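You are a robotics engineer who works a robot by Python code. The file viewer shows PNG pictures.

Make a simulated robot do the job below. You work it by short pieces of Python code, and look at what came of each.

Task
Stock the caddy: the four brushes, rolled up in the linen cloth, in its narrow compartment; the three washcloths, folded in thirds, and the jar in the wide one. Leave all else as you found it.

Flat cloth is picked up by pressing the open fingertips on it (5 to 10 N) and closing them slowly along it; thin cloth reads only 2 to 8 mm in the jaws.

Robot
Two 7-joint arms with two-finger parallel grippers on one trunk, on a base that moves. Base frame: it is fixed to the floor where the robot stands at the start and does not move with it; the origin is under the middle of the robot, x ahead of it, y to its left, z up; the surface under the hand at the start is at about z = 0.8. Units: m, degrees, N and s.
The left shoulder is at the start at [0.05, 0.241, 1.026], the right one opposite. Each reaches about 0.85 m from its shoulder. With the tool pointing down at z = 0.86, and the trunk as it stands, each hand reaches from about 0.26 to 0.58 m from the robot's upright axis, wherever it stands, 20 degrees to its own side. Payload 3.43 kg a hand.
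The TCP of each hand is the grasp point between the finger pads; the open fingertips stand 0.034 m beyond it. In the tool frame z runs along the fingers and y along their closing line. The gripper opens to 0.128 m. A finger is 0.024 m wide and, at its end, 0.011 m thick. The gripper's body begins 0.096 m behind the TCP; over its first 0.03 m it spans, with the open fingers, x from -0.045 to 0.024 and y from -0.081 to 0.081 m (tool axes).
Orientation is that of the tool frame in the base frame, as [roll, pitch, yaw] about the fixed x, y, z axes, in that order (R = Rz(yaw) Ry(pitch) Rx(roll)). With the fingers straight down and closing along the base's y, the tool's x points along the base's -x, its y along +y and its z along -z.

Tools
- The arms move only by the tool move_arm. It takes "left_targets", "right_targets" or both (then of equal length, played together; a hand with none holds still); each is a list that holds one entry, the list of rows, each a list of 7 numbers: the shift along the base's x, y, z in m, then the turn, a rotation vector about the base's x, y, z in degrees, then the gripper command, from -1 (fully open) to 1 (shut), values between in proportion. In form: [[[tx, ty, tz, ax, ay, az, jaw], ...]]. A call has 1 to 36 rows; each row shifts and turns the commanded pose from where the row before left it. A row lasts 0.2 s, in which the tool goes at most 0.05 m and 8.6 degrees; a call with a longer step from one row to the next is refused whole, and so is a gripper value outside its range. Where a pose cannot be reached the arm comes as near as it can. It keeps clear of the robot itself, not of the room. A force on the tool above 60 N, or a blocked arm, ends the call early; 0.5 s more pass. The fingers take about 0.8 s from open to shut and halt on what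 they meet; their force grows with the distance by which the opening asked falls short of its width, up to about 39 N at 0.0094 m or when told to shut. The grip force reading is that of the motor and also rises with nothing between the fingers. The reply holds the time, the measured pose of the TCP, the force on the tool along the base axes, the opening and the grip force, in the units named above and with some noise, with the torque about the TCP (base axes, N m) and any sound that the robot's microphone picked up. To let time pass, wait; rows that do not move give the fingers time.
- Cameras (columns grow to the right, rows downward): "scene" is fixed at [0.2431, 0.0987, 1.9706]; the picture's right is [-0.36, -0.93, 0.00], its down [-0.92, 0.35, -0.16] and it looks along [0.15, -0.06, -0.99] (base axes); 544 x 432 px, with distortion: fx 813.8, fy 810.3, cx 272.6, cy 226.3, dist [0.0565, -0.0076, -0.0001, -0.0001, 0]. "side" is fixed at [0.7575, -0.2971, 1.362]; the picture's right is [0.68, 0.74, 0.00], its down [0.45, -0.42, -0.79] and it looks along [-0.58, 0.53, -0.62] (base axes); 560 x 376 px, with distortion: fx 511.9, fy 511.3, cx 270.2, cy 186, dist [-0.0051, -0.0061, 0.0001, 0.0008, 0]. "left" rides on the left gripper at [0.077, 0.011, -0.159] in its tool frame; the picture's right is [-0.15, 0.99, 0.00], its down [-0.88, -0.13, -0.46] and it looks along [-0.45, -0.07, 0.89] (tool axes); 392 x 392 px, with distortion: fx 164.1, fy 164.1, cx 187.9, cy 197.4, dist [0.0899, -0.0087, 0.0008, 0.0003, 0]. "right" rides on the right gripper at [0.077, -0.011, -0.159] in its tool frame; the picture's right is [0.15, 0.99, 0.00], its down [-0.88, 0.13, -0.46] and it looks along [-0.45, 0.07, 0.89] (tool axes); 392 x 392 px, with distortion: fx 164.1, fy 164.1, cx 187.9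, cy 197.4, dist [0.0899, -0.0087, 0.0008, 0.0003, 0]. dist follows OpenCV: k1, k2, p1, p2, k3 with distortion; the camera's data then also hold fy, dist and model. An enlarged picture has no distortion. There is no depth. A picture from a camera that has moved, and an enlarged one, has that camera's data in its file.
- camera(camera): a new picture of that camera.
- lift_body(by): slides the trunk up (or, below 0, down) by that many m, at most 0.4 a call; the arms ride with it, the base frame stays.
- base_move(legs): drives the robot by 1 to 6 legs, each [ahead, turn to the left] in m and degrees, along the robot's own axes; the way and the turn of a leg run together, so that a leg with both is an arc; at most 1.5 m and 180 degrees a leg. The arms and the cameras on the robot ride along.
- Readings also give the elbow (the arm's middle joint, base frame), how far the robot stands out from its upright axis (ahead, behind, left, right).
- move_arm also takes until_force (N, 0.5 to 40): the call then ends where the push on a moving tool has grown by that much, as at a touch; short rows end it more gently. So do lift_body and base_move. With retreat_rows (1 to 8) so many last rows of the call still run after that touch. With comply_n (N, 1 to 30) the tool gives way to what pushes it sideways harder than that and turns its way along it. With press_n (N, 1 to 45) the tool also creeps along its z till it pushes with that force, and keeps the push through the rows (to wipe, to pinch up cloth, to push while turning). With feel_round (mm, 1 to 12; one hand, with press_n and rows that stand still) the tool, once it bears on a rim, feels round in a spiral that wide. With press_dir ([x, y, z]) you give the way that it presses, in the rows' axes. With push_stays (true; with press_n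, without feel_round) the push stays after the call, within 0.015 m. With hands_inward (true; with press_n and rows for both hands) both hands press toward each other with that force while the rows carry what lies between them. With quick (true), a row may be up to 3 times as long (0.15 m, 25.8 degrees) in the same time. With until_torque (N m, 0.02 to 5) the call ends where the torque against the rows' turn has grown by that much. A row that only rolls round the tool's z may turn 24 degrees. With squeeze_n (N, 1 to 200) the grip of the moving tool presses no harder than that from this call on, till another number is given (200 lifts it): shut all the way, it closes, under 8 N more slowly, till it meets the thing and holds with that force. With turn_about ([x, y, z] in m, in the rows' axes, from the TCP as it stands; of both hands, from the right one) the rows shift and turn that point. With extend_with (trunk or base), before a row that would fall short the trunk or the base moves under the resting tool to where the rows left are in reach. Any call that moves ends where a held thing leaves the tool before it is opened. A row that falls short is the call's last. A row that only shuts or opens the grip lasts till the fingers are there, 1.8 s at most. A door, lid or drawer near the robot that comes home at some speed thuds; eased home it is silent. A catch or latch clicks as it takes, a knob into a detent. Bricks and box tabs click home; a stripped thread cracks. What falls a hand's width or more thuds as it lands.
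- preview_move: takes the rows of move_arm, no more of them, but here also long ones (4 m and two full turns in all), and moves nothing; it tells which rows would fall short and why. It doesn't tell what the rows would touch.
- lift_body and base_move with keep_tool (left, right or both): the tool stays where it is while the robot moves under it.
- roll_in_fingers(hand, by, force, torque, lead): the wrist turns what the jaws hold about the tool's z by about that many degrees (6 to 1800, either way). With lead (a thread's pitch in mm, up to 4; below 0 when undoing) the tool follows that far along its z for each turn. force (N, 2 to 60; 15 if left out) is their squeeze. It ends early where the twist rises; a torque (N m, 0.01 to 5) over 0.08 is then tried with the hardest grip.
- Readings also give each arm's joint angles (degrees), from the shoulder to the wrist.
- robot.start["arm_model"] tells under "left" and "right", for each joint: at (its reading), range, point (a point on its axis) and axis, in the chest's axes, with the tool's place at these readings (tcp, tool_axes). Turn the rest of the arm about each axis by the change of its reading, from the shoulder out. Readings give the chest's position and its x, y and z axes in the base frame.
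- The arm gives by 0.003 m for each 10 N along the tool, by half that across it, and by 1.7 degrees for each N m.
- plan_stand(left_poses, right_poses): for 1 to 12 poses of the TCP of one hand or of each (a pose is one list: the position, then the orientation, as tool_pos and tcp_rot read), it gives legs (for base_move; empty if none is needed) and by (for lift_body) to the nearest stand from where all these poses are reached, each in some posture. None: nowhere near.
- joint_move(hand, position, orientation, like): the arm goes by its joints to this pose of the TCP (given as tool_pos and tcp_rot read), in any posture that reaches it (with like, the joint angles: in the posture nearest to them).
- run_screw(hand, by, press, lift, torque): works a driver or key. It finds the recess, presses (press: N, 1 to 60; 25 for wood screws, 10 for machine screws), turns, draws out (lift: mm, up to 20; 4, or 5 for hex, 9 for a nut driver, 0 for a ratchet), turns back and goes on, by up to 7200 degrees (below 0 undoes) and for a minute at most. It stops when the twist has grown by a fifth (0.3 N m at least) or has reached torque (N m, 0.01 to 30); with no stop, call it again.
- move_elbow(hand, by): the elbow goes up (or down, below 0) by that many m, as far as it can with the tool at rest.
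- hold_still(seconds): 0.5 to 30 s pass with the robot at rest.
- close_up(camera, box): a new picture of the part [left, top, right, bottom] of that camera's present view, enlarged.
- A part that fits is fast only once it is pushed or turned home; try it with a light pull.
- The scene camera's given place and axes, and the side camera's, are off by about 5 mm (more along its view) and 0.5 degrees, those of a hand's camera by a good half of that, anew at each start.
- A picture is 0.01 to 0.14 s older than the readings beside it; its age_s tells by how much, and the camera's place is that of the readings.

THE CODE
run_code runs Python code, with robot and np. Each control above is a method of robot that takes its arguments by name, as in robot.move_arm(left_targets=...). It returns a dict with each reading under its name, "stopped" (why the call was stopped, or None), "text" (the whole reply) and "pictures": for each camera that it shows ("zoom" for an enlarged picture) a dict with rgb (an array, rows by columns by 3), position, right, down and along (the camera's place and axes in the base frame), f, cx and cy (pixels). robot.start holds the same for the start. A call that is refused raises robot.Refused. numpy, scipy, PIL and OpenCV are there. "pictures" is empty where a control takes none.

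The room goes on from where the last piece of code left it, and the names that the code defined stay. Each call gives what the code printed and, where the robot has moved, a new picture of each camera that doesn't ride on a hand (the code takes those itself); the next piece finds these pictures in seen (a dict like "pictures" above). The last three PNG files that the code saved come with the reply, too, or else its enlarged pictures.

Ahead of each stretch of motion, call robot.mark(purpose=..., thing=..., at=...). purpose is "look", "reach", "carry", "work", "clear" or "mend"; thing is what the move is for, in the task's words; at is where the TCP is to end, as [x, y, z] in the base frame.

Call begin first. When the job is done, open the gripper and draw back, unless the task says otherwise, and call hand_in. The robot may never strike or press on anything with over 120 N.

Request:
begin()

```text
The code runs in /workdir/runs/start0.
clock: 0.0
left_tool_pos: [0.3788, 0.2244, 0.9999]
left_tcp_rot: [179.9, 0.0, -179.9]
left_wrist_force: [0.0, 0.0, 0.0]
left_ft_torque: [0.0, 0.0, 0.0]
left_opening: 0.1281
left_finger_force: 0.1
left_joint angles: [137.4, 48.7, -108.7, 108.1, -55.8, 98.2, -123.3]
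left_elbow: [0.203, 0.462, 1.183]
right_tool_pos: [0.5088, -0.0944, 1.0282]
right_tcp_rot: [-180.0, 0.0, 180.0]
right_wrist_force: [0.0, 0.0, 0.0]
right_ft_torque: [0.0, 0.0, 0.0]
right_opening: 0.1281
right_finger_force: 0.1
right_joint angles: [128.4, 13.9, -110.4, 64.4, -52.6, 98.0, -133.6]
right_elbow: [0.294, -0.297, 1.21]
trunk travel left (down, up): [-0.197, 0.204]
robot x, y, heading: [-0.0013, -0.0003, 0.0]
stands out: [0.56, 0.28, 0.53, 0.37]
chest position: [0.0, 0.0, 1.0258]
chest axes: [[1.0, 0.0, 0.0], [0.0, 1.0, 0.0], [0.0, 0.0, 1.0]]
at 0 s; pictures: scene, side
```

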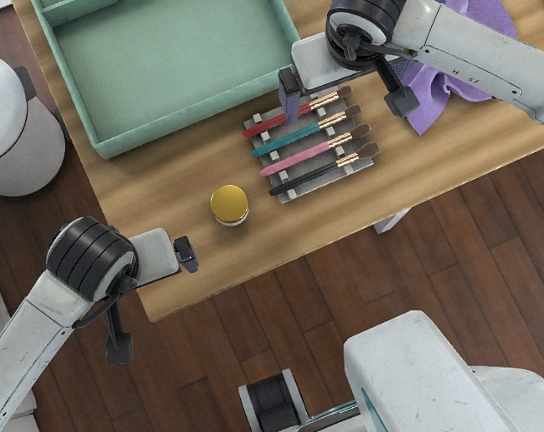

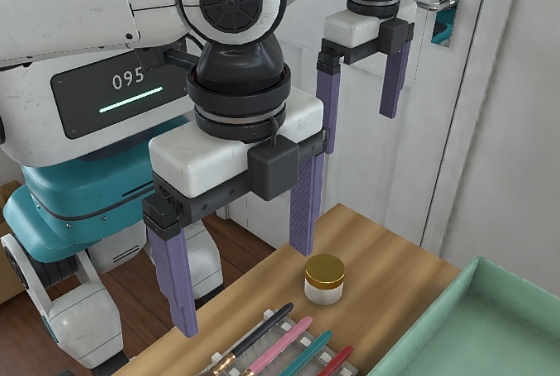

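```python
from PIL import Image
import cv2, json
print(robot.start.keys())
print(robot.start['arm_model'])
def save(p,name,scale=2):
    im=Image.fromarray(np.asarray(p['rgb']).astype(np.uint8))
    if scale!=1: im=im.resize((int(im.width*scale),int(im.height*scale)),Image.LANCZOS)
    im.save(name)
P={}
for c in ['left','right','scene']:
    r=robot.camera(camera=c)
    P[c]=r['pictures'][c]
    print(c,{k:v for k,v in P[c].items() if k!='rgb'})
    save(P[c],c+'.png',2.5 if c!='scene' else 2)
```

```text
dict_keys(['stopped', 'text', 'clock', 'left_tool_pos', 'left_tcp_rot', 'left_wrist_force', 'left_ft_torque', 'left_opening', 'left_finger_force', 'left_joint angles', 'left_elbow', 'right_tool_pos', 'right_tcp_rot', 'right_wrist_force', 'right_ft_torque', 'right_opening', 'right_finger_force', 'right_joint angles', 'right_elbow', 'trunk travel left (down, up)', 'robot x, y, heading', 'stands out', 'chest position', 'chest axes', 'pictures', 'arm_model'])
{'left': {'at': [137.4, 48.72, -108.71, 108.1, -55.84, 98.22, -123.26], 'range': [[-66.0, 170.0], [-23.0, 147.0], [-147.0, 147.0], [2.0, 144.0], [-164.0, 164.0], [-115.0, 115.0], [-172.0, 172.0]], 'point': [[0.05, 0.1767, 0.0], [0.05, 0.2411, 0.0], [0.0915, 0.311, 0.0452], [0.2028, 0.4616, 0.1567], [0.2679, 0.3926, 0.1813], [0.3788, 0.2238, 0.2101], [0.3788, 0.224, 0.1551]], 'axis': [[0.0, -1.0, 0.0], [-0.7361, 0.0, 0.6768], [-0.4465, -0.7515, -0.4856], [0.5341, 0.2116, -0.8185], [-0.5437, 0.8274, -0.1408], [0.8356, 0.5493, 0.0013], [0.0001, -0.0025, 1.0]], 'slides': [False, False, False, False, False, False, False], 'tcp': [0.3788, 0.2244, -0.0259], 'tool_axes': [[-1.0, -0.0011, 0.0001], [-0.0011, 1.0, 0.0025], [-0.0001, 0.0025, -1.0]]}, 'right': {'at': [128.41, 13.9, -110.38, 64.43, -52.59, 98.04, -133.6], 'range':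 [[-66.0, 170.0], [-23.0, 147.0], [-147.0, 147.0], [2.0, 144.0], [-164.0, 164.0], [-115.0, 115.0], [-172.0, 172.0]], 'point': [[0.05, -0.1768, 0.0], [0.05, -0.2412, 0.0], [0.1207, -0.2635, 0.0561], [0.2937, -0.2974, 0.1843], [0.3695, -0.2407, 0.2098], [0.5088, -0.0944, 0.2384], [0.5088, -0.0944, 0.1834]], 'axis': [[0.0, -1.0, 0.0], [0.6213, 0.0, -0.7836], [0.7607, -0.2402, 0.6031], [-0.5168, 0.3381, 0.7865], [0.6826, 0.7172, 0.1402], [-0.7244, 0.6894, 0.0001], [0.0002, 0.0003, -1.0]], 'slides': [False, False, False, False, False, False, False], 'tcp': [0.5088, -0.0943, 0.0024], 'tool_axes': [[-1.0, -0.0003, -0.0002], [-0.0003, 1.0, 0.0003], [0.0002, 0.0003, -1.0]]}}
left {'position': array([0.3018, 0.2358, 1.1594]), 'right': array([0.1459, 0.9893, 0.0025]), 'down': array([ 0.8807, -0.1311,  0.4551]), 'along': array([ 0.4506, -0.0642, -0.8904]), 'f': 164.1, 'cx': 187.9, 'cy': 197.4, 'fy': 164.1, 'dist': array([ 0.0899, -0.0087,  0.0008,  0.0003,  0.    ]), 'model': 'radial', 'age_s': 0.04}
right {'position': array([ 0.4313, -0.1071,  1.1876]), 'right': array([-1.460e-01,  9.893e-01,  4.000e-04]), 'down': array([0.8806, 0.1297, 0.4556]), 'along': array([ 0.4507,  0.0669, -0.8901]), 'f': 164.1, 'cx': 187.9, 'cy': 197.4, 'fy': 164.1, 'dist': array([ 0.0899, -0.0087,  0.0008,  0.0003,  0.    ]), 'model': 'radial', 'age_s': 0.035}
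scene {'position': array([0.2431, 0.0987, 1.9706]), 'right': array([-0.3587, -0.9335,  0.    ]), 'down': array([-0.922 ,  0.3543, -0.1563]), 'along': array([ 0.1459, -0.0561, -0.9877]), 'f': 813.8, 'cx': 272.6, 'cy': 226.3, 'fy': 810.3, 'dist': array([ 0.0565, -0.0076, -0.0001, -0.0001,  0.    ]), 'model': 'radial', 'age_s': 0.033}
at 0 s; pictures: left.png, right.png, scene.png
```

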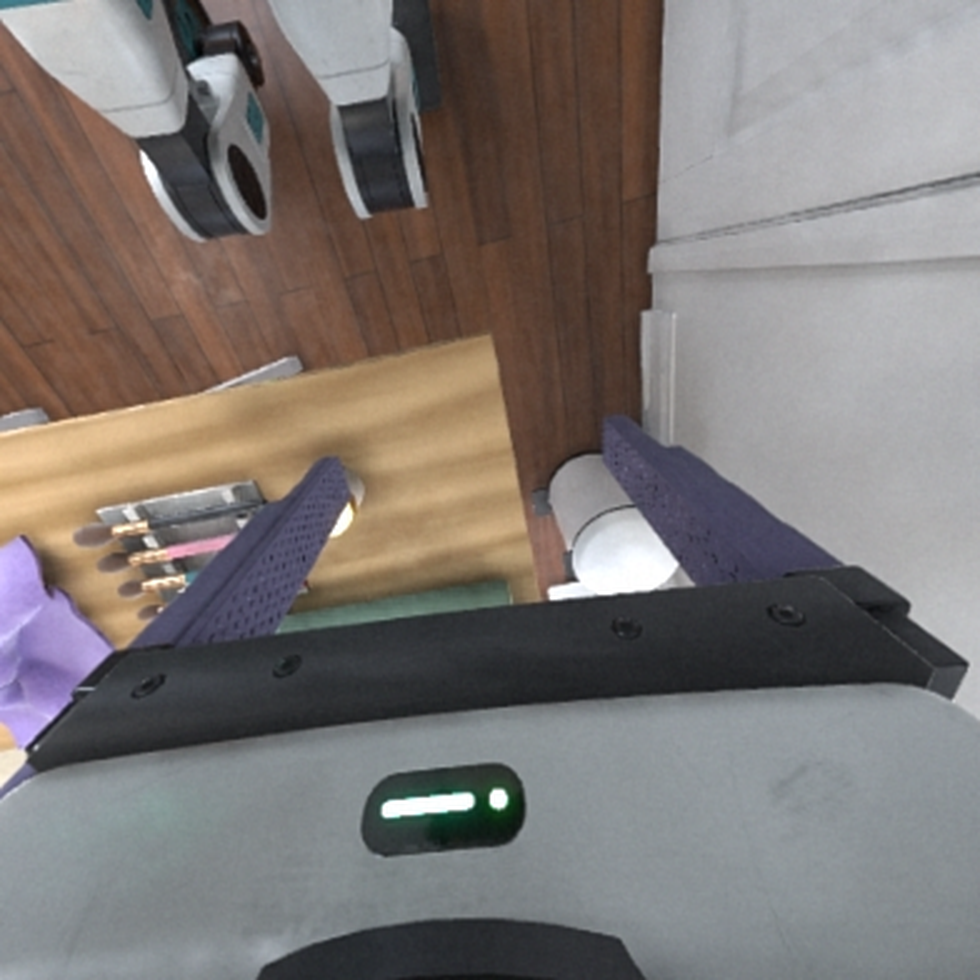

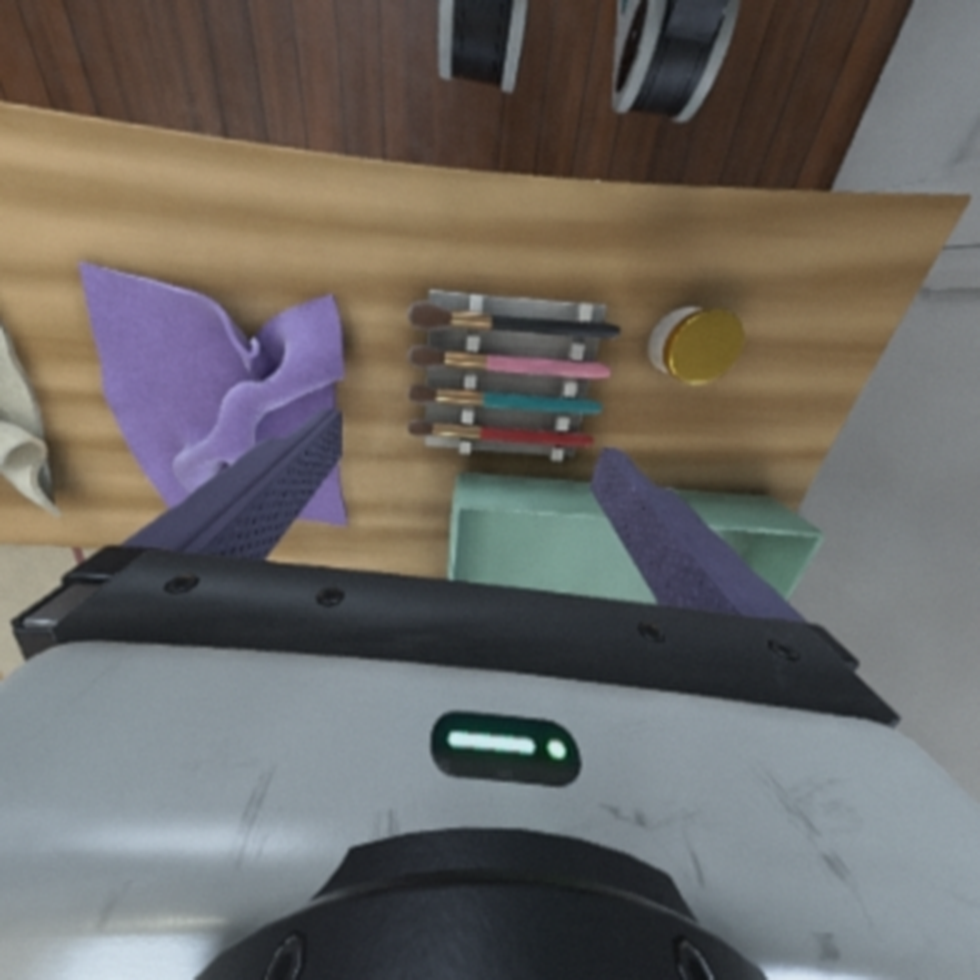

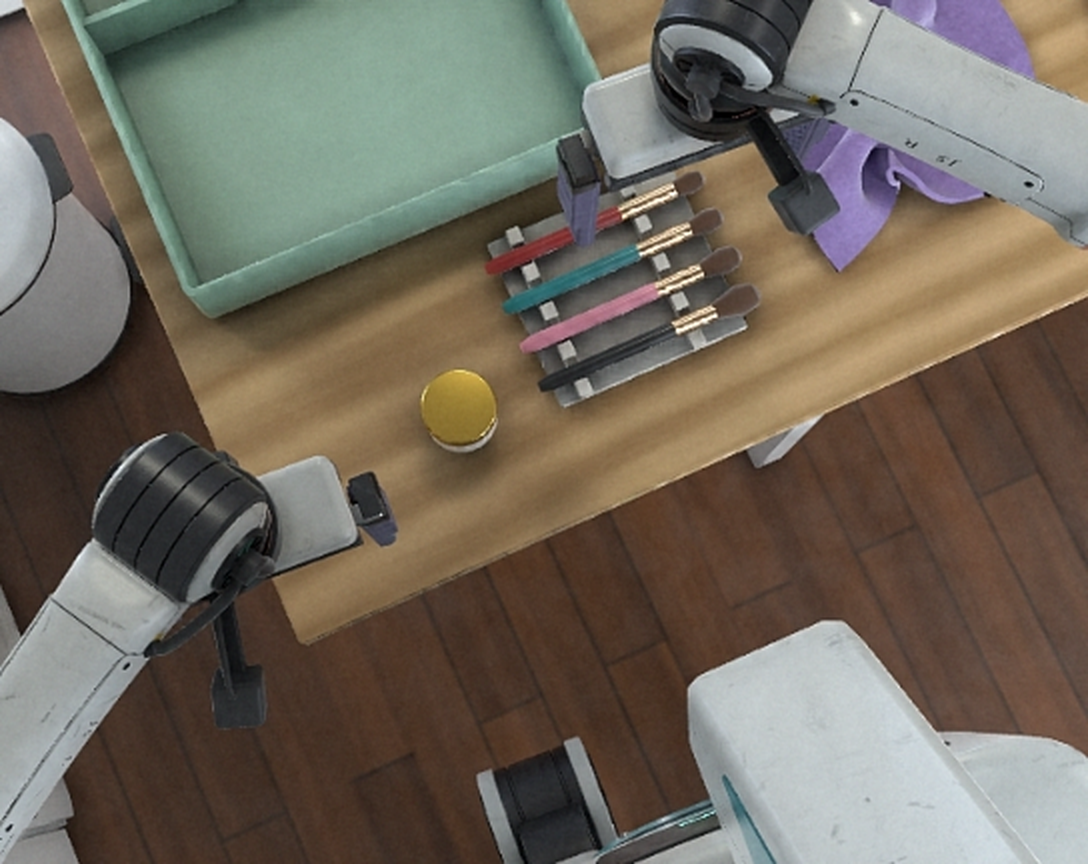

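```python
from scipy.spatial.transform import Rotation as Rot
def camK(p):
    K=np.array([[p['f'],0,p['cx']],[0,p.get('fy',p['f']),p['cy']],[0,0,1.]])
    d=np.array(p.get('dist',[0,0,0,0,0]),float)
    R=np.array([p['right'],p['down'],p['along']],float)
    return K,d,R,np.array(p['position'],float)
def proj(p,X):
    K,d,R,c=camK(p)
    X=np.atleast_2d(np.array(X,float))
    Y=(X-c)@R.T
    x=Y[:,0]/Y[:,2]; y=Y[:,1]/Y[:,2]
    r2=x*x+y*y
    k=1+d[0]*r2+d[1]*r2**2+d[4]*r2**3
    xd=x*k+2*d[2]*x*y+d[3]*(r2+2*x*x); yd=y*k+d[2]*(r2+2*y*y)+2*d[3]*x*y
    uv=np.stack([K[0,0]*xd+K[0,2],K[1,1]*yd+K[1,2]],1)
    bad=(Y[:,2]<=0.01)|(r2>4.5)
    uv[bad]=-1e4
    return uv
def ray(p,uv):
    K,d,R,c=camK(p)
    uv=np.array(uv,float).reshape(-1,1,2)
    n=cv2.undistortPointsIter(uv,K,d,None,None,(cv2.TERM_CRITERIA_COUNT|cv2.TERM_CRITERIA_EPS,100,1e-9)).reshape(-1,2)
    D=np.c_[n,np.ones(len(n))]@R
    return c,D/np.linalg.norm(D,axis=1,keepdims=True)
def back(p,uv,z=0.8):
    c,D=ray(p,uv)
    t=(z-c[2])/D[:,2]
    return c+D*t[:,None]
def tri(obs):
    A=np.zeros((3,3));b=np.zeros(3);L=[]
    for p,uv in obs:
        c,D=ray(p,uv);D=D[0]
        M=np.eye(3)-np.outer(D,D);A+=M;b+=M@c;L.append((M,c))
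    X=np.linalg.solve(A,b)
    return X,[float(np.linalg.norm(M@(X-c))) for M,c in L]
def ortho(p,xr,yr,z=0.8,res=0.001,grid=0.05,name=None):
    # picture: up=+x, left=+y
    xs=np.arange(xr[1],xr[0],-res); ys=np.arange(yr[1],yr[0],-res)
    XX,YY=np.meshgrid(xs,ys,indexing='ij')
    uv=proj(p,np.c_[XX.ravel(),YY.ravel(),np.full(XX.size,z)]).reshape(len(xs),len(ys),2).astype(np.float32)
    im=cv2.remap(np.asarray(p['rgb']).astype(np.uint8),uv[...,0],uv[...,1],cv2.INTER_CUBIC)
    im=np.ascontiguousarray(im)
    if grid:
        ov=im.copy()
        for x in np.arange(np.ceil(xr[0]/grid)*grid,xr[1],grid):
            r=int(round((xr[1]-x)/res)); cv2.line(ov,(0,r),(im.shape[1],r),(255,255,255),1)
        for y in np.arange(np.ceil(yr[0]/grid)*grid,yr[1],grid):
            c=int(round((yr[1]-y)/res)); cv2.line(ov,(c,0),(c,im.shape[0]),(255,255,255),1)
        im=cv2.addWeighted(ov,0.3,im,0.7,0)
        for x in np.arange(np.ceil(xr[0]/grid)*grid,xr[1],grid):
            r=int(round((xr[1]-x)/res)); cv2.putText(im,'%.2f'%x,(2,r-2),cv2.FONT_HERSHEY_SIMPLEX,0.4,(255,255,0),1)
        for y in np.arange(np.ceil(yr[0]/grid)*grid,yr[1],grid):
            c=int(round((yr[1]-y)/res)); cv2.putText(im,'%.2f'%y,(c+2,12),cv2.FONT_HERSHEY_SIMPLEX,0.4,(255,255,0),1)
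    if name: Image.fromarray(im).save(name)
    return im
P['side']=robot.camera(camera='side')['pictures']['side']
P0=dict(P)
ortho(P['right'],(0.25,1.0),(-0.9,0.35),name='o1.png')
ortho(P['scene'],(0.25,1.0),(-0.5,0.4),name='o2.png')
# table corner
print(tri([(P['scene'],(151,321.5)),(P['side'],(339,203)),(P['left'],(492/2.5,335/2.5)),(P['right'],(970/2.5,197/2.5))]))
print(tri([(P['scene'],(229.5,203)),(P['side'],(325,267)),(P['right'],(706/2.5,346/2.5))]))
print(tri([(P['scene'],(97,148)),(P['side'],(479,258)),(P['right'],(820/2.5,535/2.5))]))
save(P['side'],'side.png',2)
```

```text
(array([0.3438174 , 0.24518183, 0.79802183]), [0.005790264807588765, 0.0015872562944338397, 0.003820498920515286, 0.004914723813627452])
(array([0.45674232, 0.07884885, 0.85057572]), [0.004359975701551434, 0.001159324592904575, 0.005202157411909823])
(array([0.59373087, 0.22594943, 0.86839897]), [0.0033343292316516137, 0.002832014634400041, 0.004777476288387688])
at 0 s; pictures: o1.png, o2.png, side.png
```

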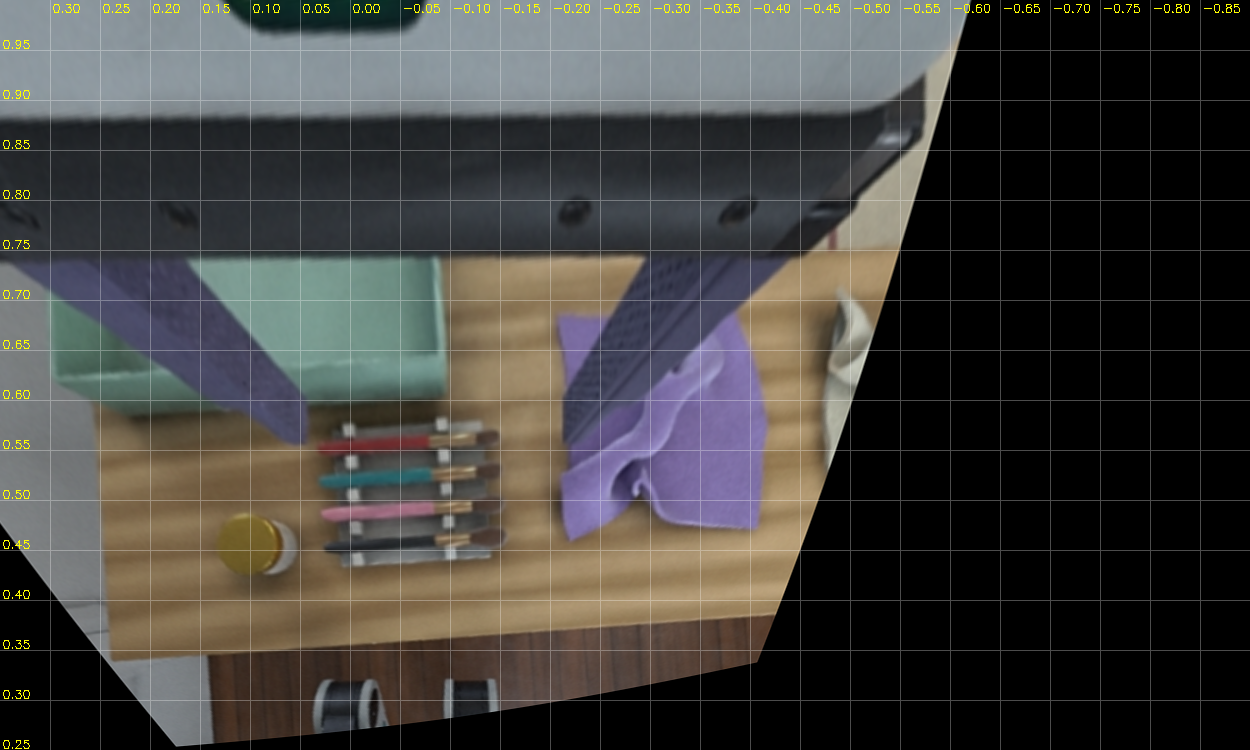

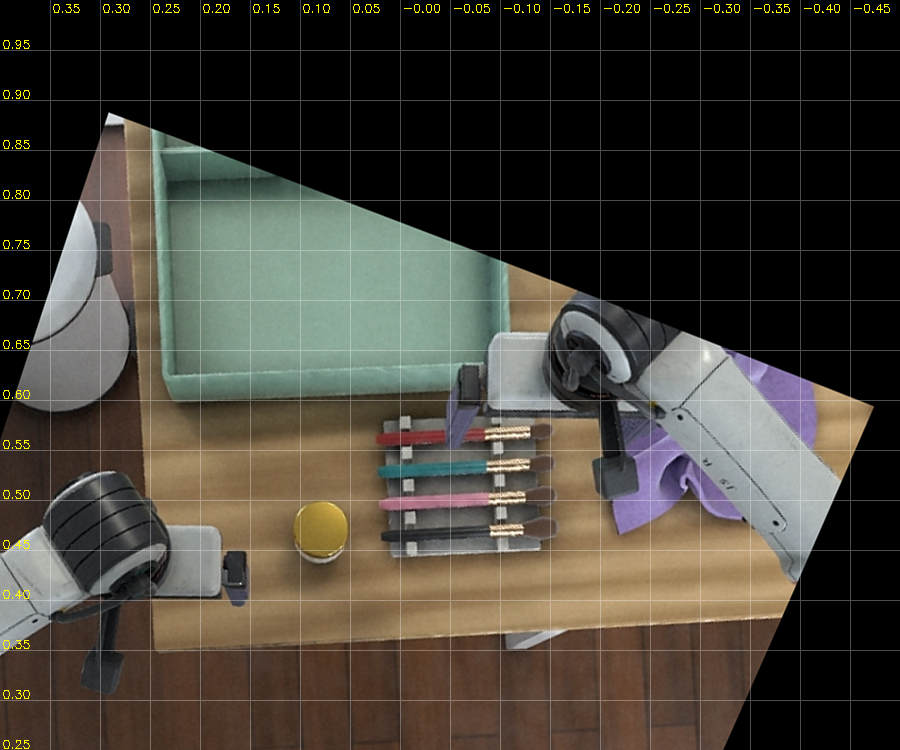

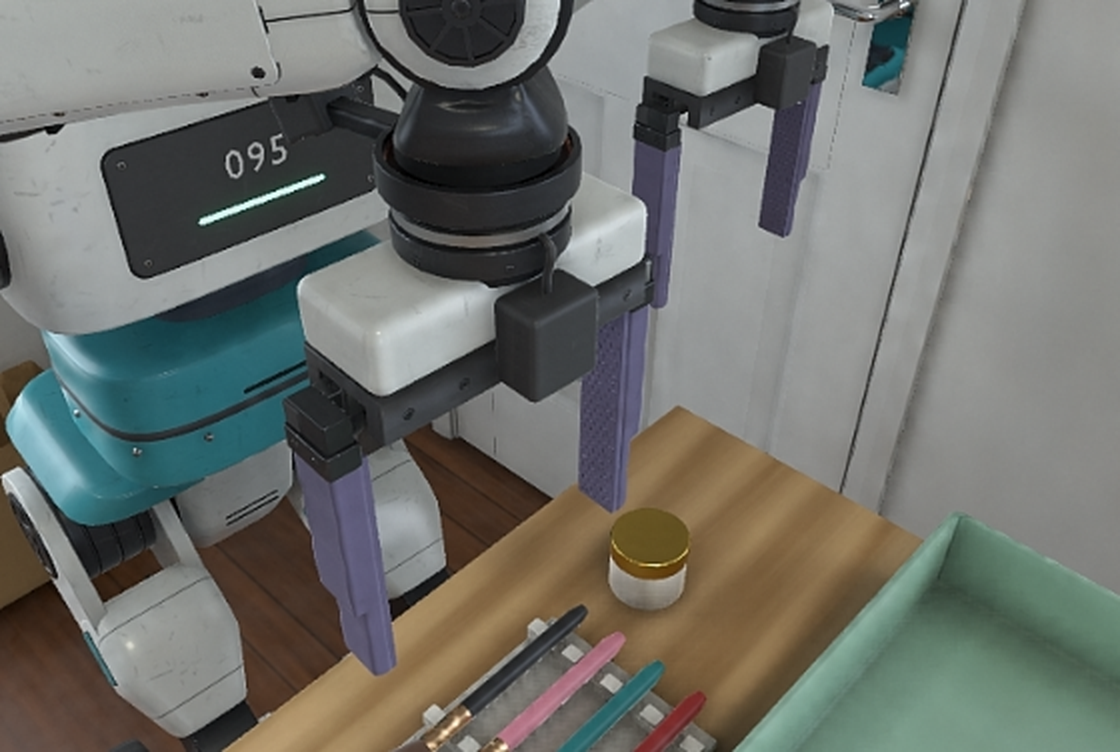

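```python
def rpy2R(r): return Rot.from_euler('xyz',r,degrees=True)
S=dict(robot.start)
CMD={h:[np.array(S[h+'_tool_pos'],float),rpy2R(S[h+'_tcp_rot']),-1.0] for h in ['left','right']}
def Rdown(yaw=0,pitch=0,roll=0):
    # base orientation: fingers down, closing along y; then lean (pitch about y, roll about x), then yaw about z
    return Rot.from_euler('z',yaw,degrees=True)*Rot.from_euler('x',roll,degrees=True)*Rot.from_euler('y',pitch,degrees=True)*rpy2R([180,0,180])
def mkrows(start,wps,vmax=0.04,amax=7.5):
    # wps: list of (pos,R,jaw[,n])
    p,R,j=start; rows=[]
    for w in wps:
        p2=np.array(w[0],float) if w[0] is not None else p
        R2=w[1] if w[1] is not None else R
        j2=w[2] if w[2] is not None else j
        rv=(R2*R.inv()).as_rotvec(degrees=True)
        n=max(1,int(np.ceil(np.linalg.norm(p2-p)/vmax-1e-6)),int(np.ceil(np.linalg.norm(rv)/amax-1e-6)))
        if len(w)>3 and w[3]: n=max(n,w[3])
        for i in range(n):
            rows.append([*((p2-p)/n),*(rv/n),float(j2)])
        p,R,j=p2,R2,j2
    return [[float(v) for v in r] for r in rows],[p,R,j]
rows,_=mkrows(CMD['right'],[((0.52,-0.48,1.25),Rdown(0,-8),-1)])
print(robot.preview_move(right_targets=[rows])['text'])
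print(Rdown(0,-8).apply([0,0,1]))
```

```text
right hand would fall short: row 8, 9, 10, 11, 12 (row 8: joint 6, 7 at its end (1 is at the shoulder); short by 0.013 m and 0.0 degrees; the last pose is in reach with the trunk moved by 0.2 m; with extend_with the robot looks for a place from which the rows are in reach)
[ 1.39173101e-01  1.22464680e-16 -9.90268069e-01]
at 0 s; pictures: scene, side
```

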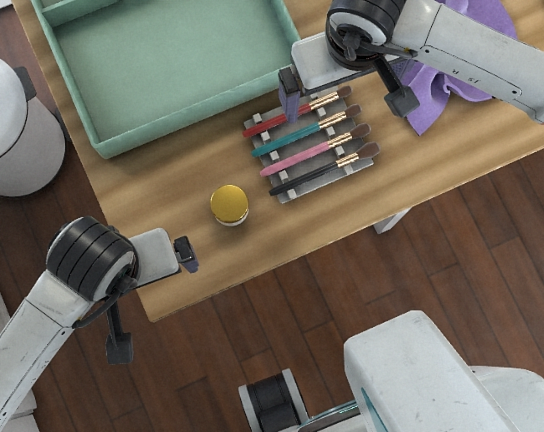

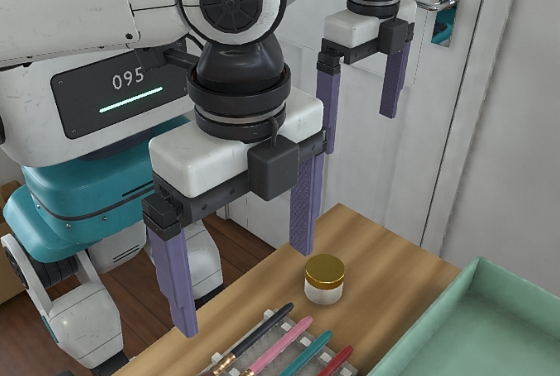

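```python
for pos,yaw,pit,rol in [((0.52,-0.48,1.22),-20,-25,0),((0.50,-0.45,1.2),-20,-20,0),((0.52,-0.45,1.18),0,-25,0),((0.52,-0.45,1.2),-10,-30,0),((0.5,-0.48,1.24),-25,-30,0)]:
    rows,_=mkrows(CMD['right'],[(pos,Rdown(yaw,pit,rol),-1)])
    print(pos,yaw,pit,robot.preview_move(right_targets=[rows])['text'])
```

```text
(0.52, -0.48, 1.22) -20 -25 every row is in reach
(0.5, -0.45, 1.2) -20 -20 every row is in reach
(0.52, -0.45, 1.18) 0 -25 right hand would fall short: row 10 (row 10: joint 7 at its end (1 is at the shoulder); short by 0.008 m and 0.0 degrees; another posture of the arm reaches the last pose; with extend_with the robot looks for a place from which the rows are in reach)
(0.52, -0.45, 1.2) -10 -30 every row is in reach
(0.5, -0.48, 1.24) -25 -30 every row is in reach
at 0 s; pictures: scene, side
```

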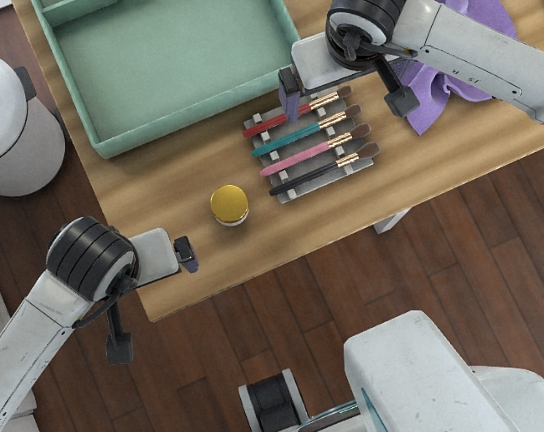

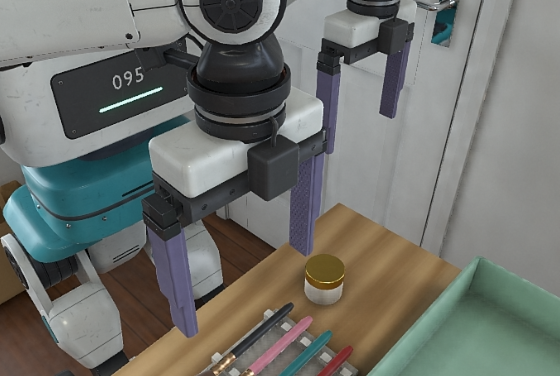

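```python
LAST={}
def brief(r,hands=('left','right')):
    s='t=%.1f stopped=%s'%(r['clock'],r['stopped'])
    for h in hands:
        s+='\n %s pos %s rot %s F %s open %.4f grip %.1f q %s'%(h,np.round(r[h+'_tool_pos'],4).tolist(),np.round(r[h+'_tcp_rot'],1).tolist(),np.round(r[h+'_wrist_force'],1).tolist(),r[h+'_opening'],r[h+'_finger_force'],np.round(r[h+'_joint angles']).astype(int).tolist())
    print(s)
def sync(r,hands=('left','right')):
    for h in hands:
        CMD[h][0]=np.array(r[h+'_tool_pos'],float); CMD[h][1]=rpy2R(r[h+'_tcp_rot'])
def go(h,wps,vmax=0.04,amax=7.5,quiet=False,**kw):
    global LAST
    rows,end=mkrows(CMD[h],wps,vmax,amax)
    assert len(rows)<=36,len(rows)
    r=robot.move_arm(**{h+'_targets':[rows]},**kw)
    CMD[h]=end
    if r['stopped'] or kw.get('press_n') or kw.get('comply_n') or 'short' in r['text']: sync(r,[h])
    LAST=r
    if not quiet: brief(r,[h])
    return r
robot.mark(purpose='look',thing='the cloths on the table',at=[0.52,-0.48,1.22])
r=go('right',[((0.52,-0.48,1.22),Rdown(-20,-25),-1)])
print(r['text'])
print(r['pictures'].keys())
p=robot.camera(camera='right')['pictures']['right']; P['r1']=p
save(p,'r1.png',2.5)
ortho(p,(0.25,1.15),(-1.5,0.3),res=0.0013,name='o1.png')
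```

```text
t=2.7 stopped=None
 right pos [0.5198, -0.4807, 1.22] rot [179.8, 25.1, 160.1] F [-0.4, 1.6, 1.0] open 0.1281 grip 0.0 q [146, 37, -117, 37, -78, 106, -167]
clock: 2.7
left_tool_pos: [0.3789, 0.2246, 0.9998]
left_tcp_rot: [179.9, 0.0, -179.9]
left_wrist_force: [0.2, -0.4, 1.0]
left_ft_torque: [-0.04, -0.06, -0.06]
left_opening: 0.1281
left_finger_force: 0.1
left_joint angles: [137.4, 48.8, -108.8, 108.2, -55.9, 98.1, -123.2]
left_elbow: [0.203, 0.462, 1.183]
right_tool_pos: [0.5198, -0.4807, 1.22]
right_tcp_rot: [179.8, 25.1, 160.1]
right_wrist_force: [-0.4, 1.6, 1.0]
right_ft_torque: [-0.18, 0.05, -0.33]
right_opening: 0.1281
right_finger_force: 0.0
right_joint angles: [146.0, 37.1, -116.8, 37.2, -78.1, 105.7, -167.2]
right_elbow: [0.202, -0.414, 1.235]
right joints allow a turn about the tool's z of: [340.0, 0.0]
trunk travel left (down, up): [-0.197, 0.204]
robot x, y, heading: [-0.0013, -0.0003, 0.0]
stands out: [0.57, 0.28, 0.53, 0.56]
chest position: [0.0001, 0.0001, 1.0266]
chest axes: [[1.0, 0.0, -0.0001], [0.0, 1.0, -0.0002], [0.0001, 0.0002, 1.0]]
dict_keys([])
at 3 s; pictures: scene, side, r1.png, o1.png
```

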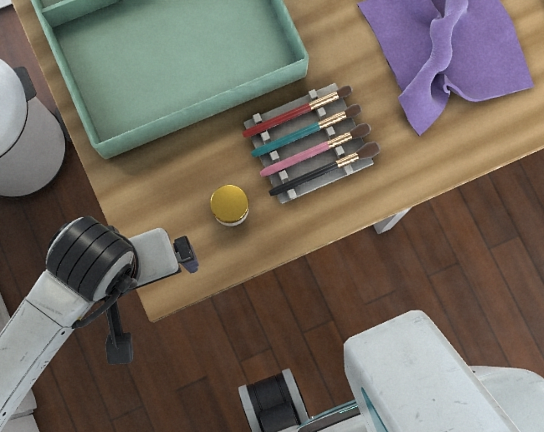

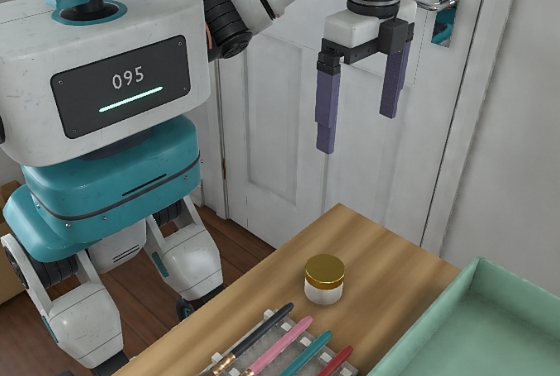

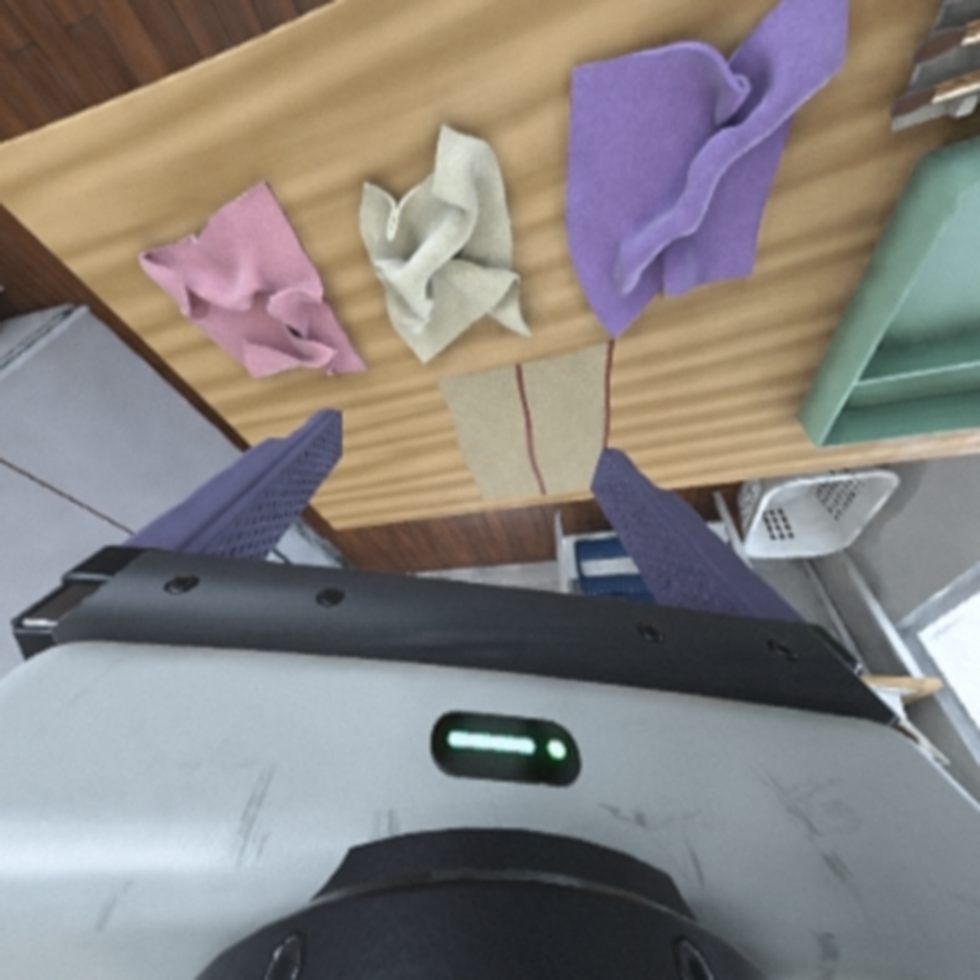

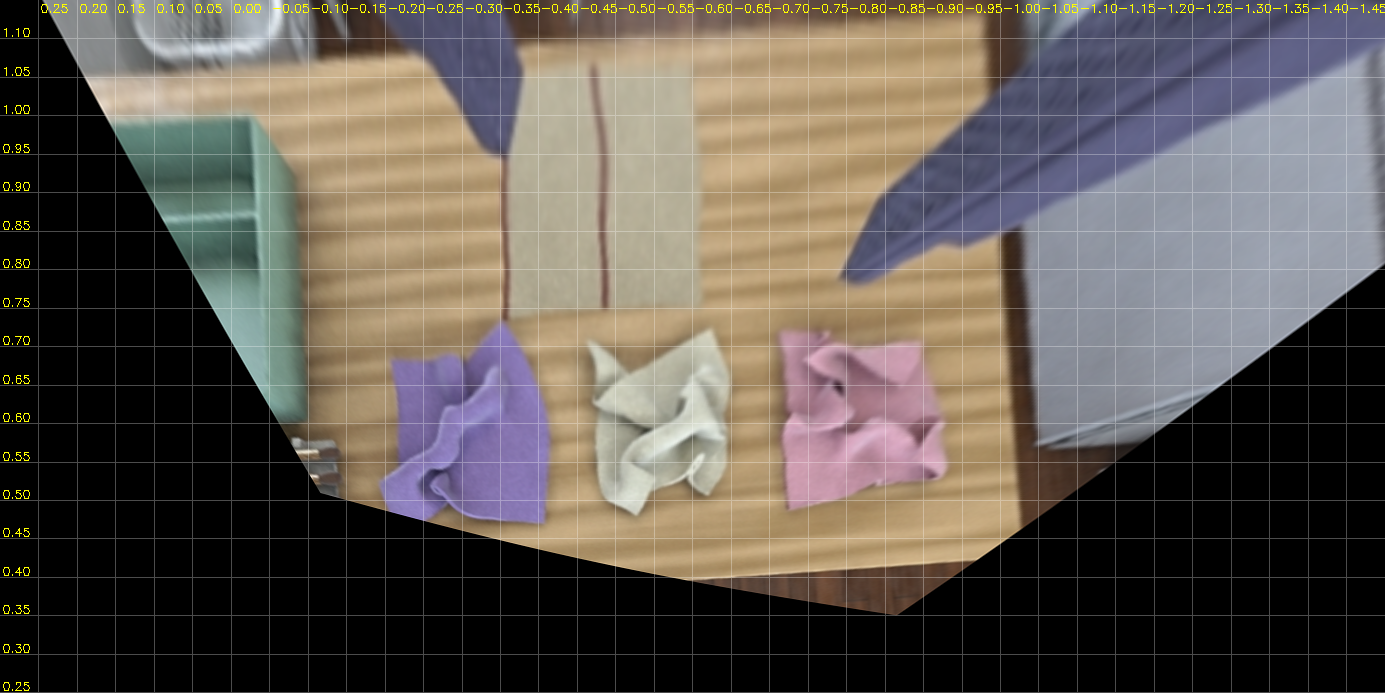

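```python
def zoom(cam,box,name=None,scale=2):
    r=robot.close_up(camera=cam,box=[int(b) for b in box])
    p=r['pictures']['zoom']
    if name: save(p,name,scale)
    return p
Z={}
Z['purple']=zoom('right',[215,0,355,140],'z1.png')
Z['beige']=zoom('right',[125,40,235,150],'z2.png')
Z['pink']=zoom('right',[45,55,155,165],'z3.png')
Z['linen']=zoom('right',[160,115,260,215])
Z['caddy']=zoom('right',[262,55,392,185])
print({k:v for k,v in Z['purple'].items() if k!='rgb'},Z['purple']['rgb'].shape)
```

```text
{'position': array([ 0.3862, -0.4466,  1.3317]), 'right': array([ 0.2106,  0.9758, -0.059 ]), 'down': array([ 0.6124, -0.0846,  0.786 ]), 'along': array([ 0.7621, -0.2018, -0.6153]), 'f': 495.0, 'cx': -74.4, 'cy': 548.2, 'age_s': 0.034} (392, 392, 3)
at 3 s; pictures: z1.png, z2.png, z3.png
```

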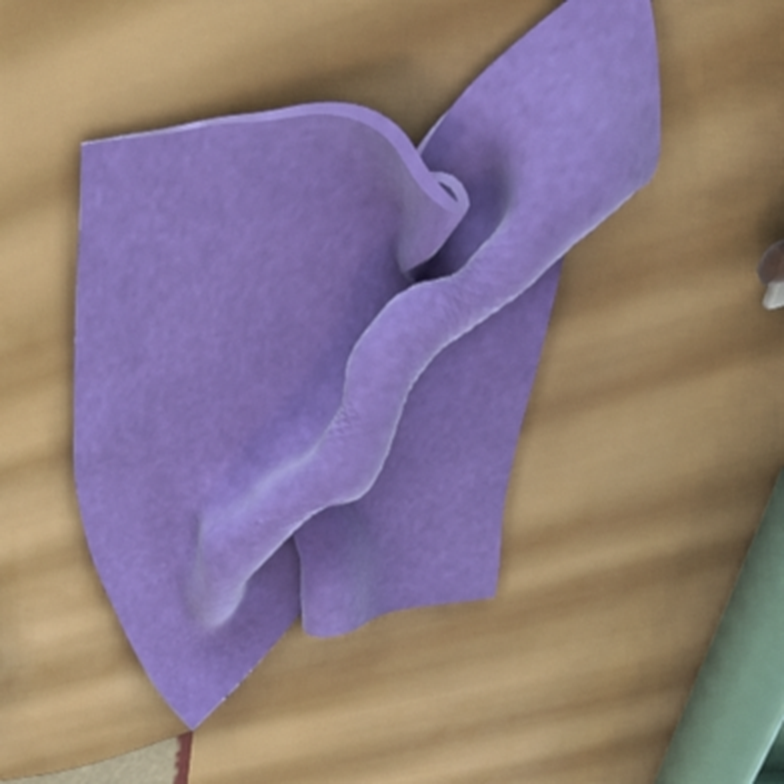

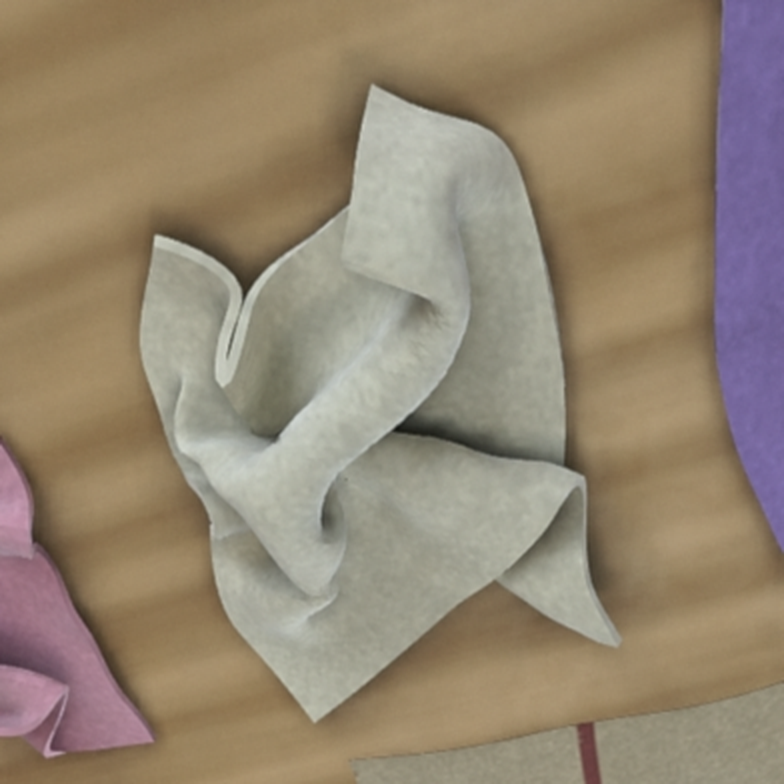

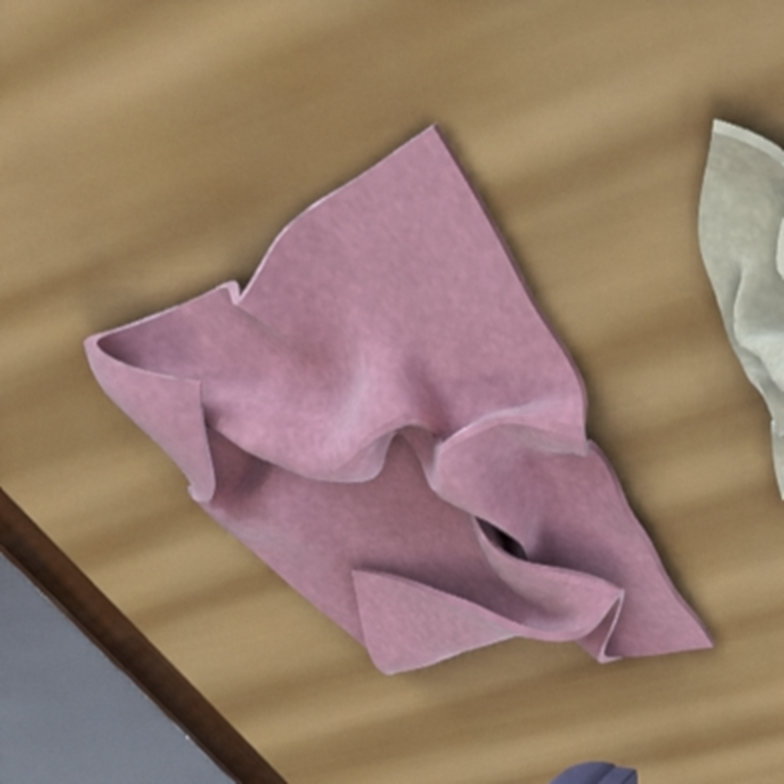

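```python
save(Z['linen'],'z1.png');save(Z['caddy'],'z2.png')
Z['brush']=zoom('scene',[200,60,400,240],'z3.png')
```

```text
at 3 s; pictures: z1.png, z2.png, z3.png
```

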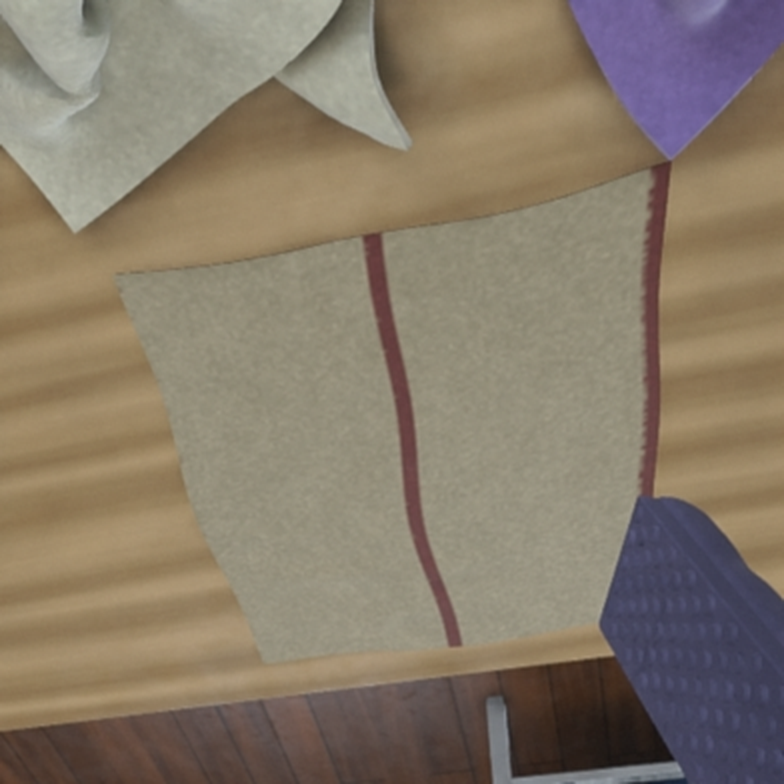

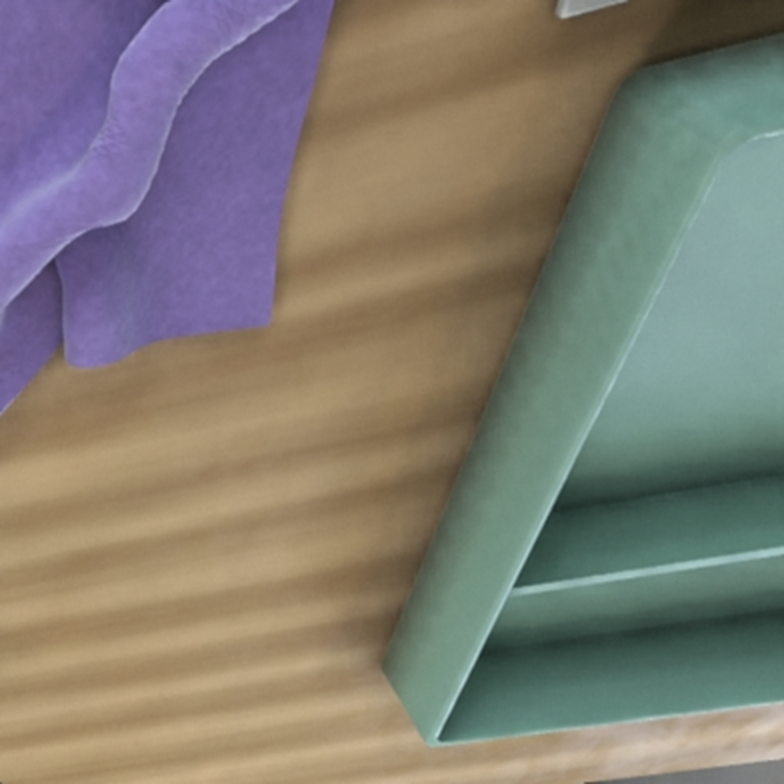

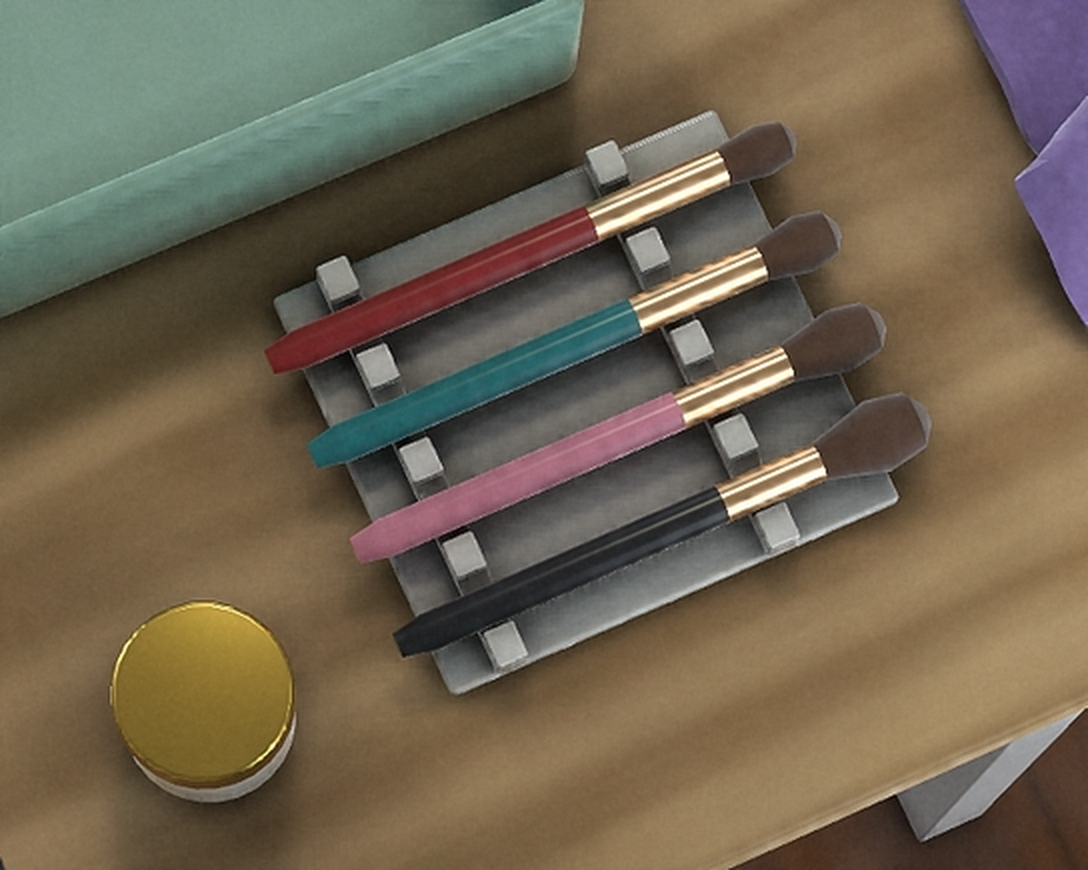

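```python
Z['legs']=zoom('left',[0,40,180,220],'z1.png')
Z['sidelegs']=zoom('side',[0,100,280,376],'z2.png')
p=robot.camera(camera='scene')['pictures']['scene'];P['scene1']=p
print('foot scene',back(p,[(378,233),(410,207)],0))
print('foot left',back(P0['left'],[(298/2.5,365/2.5),(42/2.5,413/2.5)],0))
print(tri([(p,(378,233)),(P0['left'],(298/2.5,365/2.5))]))
print('wheel',back(p,[(265,378)],0.15), back(P0['left'],[(395/2.5,212/2.5),(235/2.5,238/2.5)],0.15))
print('chest corners',tri([(p,(415,311)),(P['side'],(28,163))]),tri([(p,(346,345)),(P['side'],(205,112))]))
im=np.hstack([ortho(Z['purple'],(0.42,0.78),(-0.46,-0.16),res=0.0007),ortho(Z['beige'],(0.42,0.78),(-0.69,-0.43),res=0.0007),ortho(Z['pink'],(0.42,0.78),(-0.97,-0.67),res=0.0007)])
Image.fromarray(im).save('o1.png')
```

```text
foot scene [[ 4.26147482e-01 -2.47933361e-01  0.00000000e+00]
 [ 4.58100284e-01 -3.45663220e-01  2.22044605e-16]]
foot left [[ 0.4376379  -0.2469214   0.        ]
 [ 0.47824112 -0.94892463  0.        ]]
(array([ 0.43193722, -0.24751607, -0.00047354]), [0.0057509329257838795, 0.0057509329257838335])
wheel [[0.2018508  0.13236042 0.15      ]] [[ 0.16882787  0.10771547  0.15      ]
 [ 0.17144836 -0.22000491  0.15      ]]
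chest corners (array([ 0.2145235 , -0.12616855,  1.00099442]), [0.05078693475970713, 0.050786934759707074]) (array([0.23629945, 0.03288504, 1.01520279]), [0.02206457917012593, 0.02206457917012586])
at 3 s; pictures: z1.png, z2.png, o1.png
```

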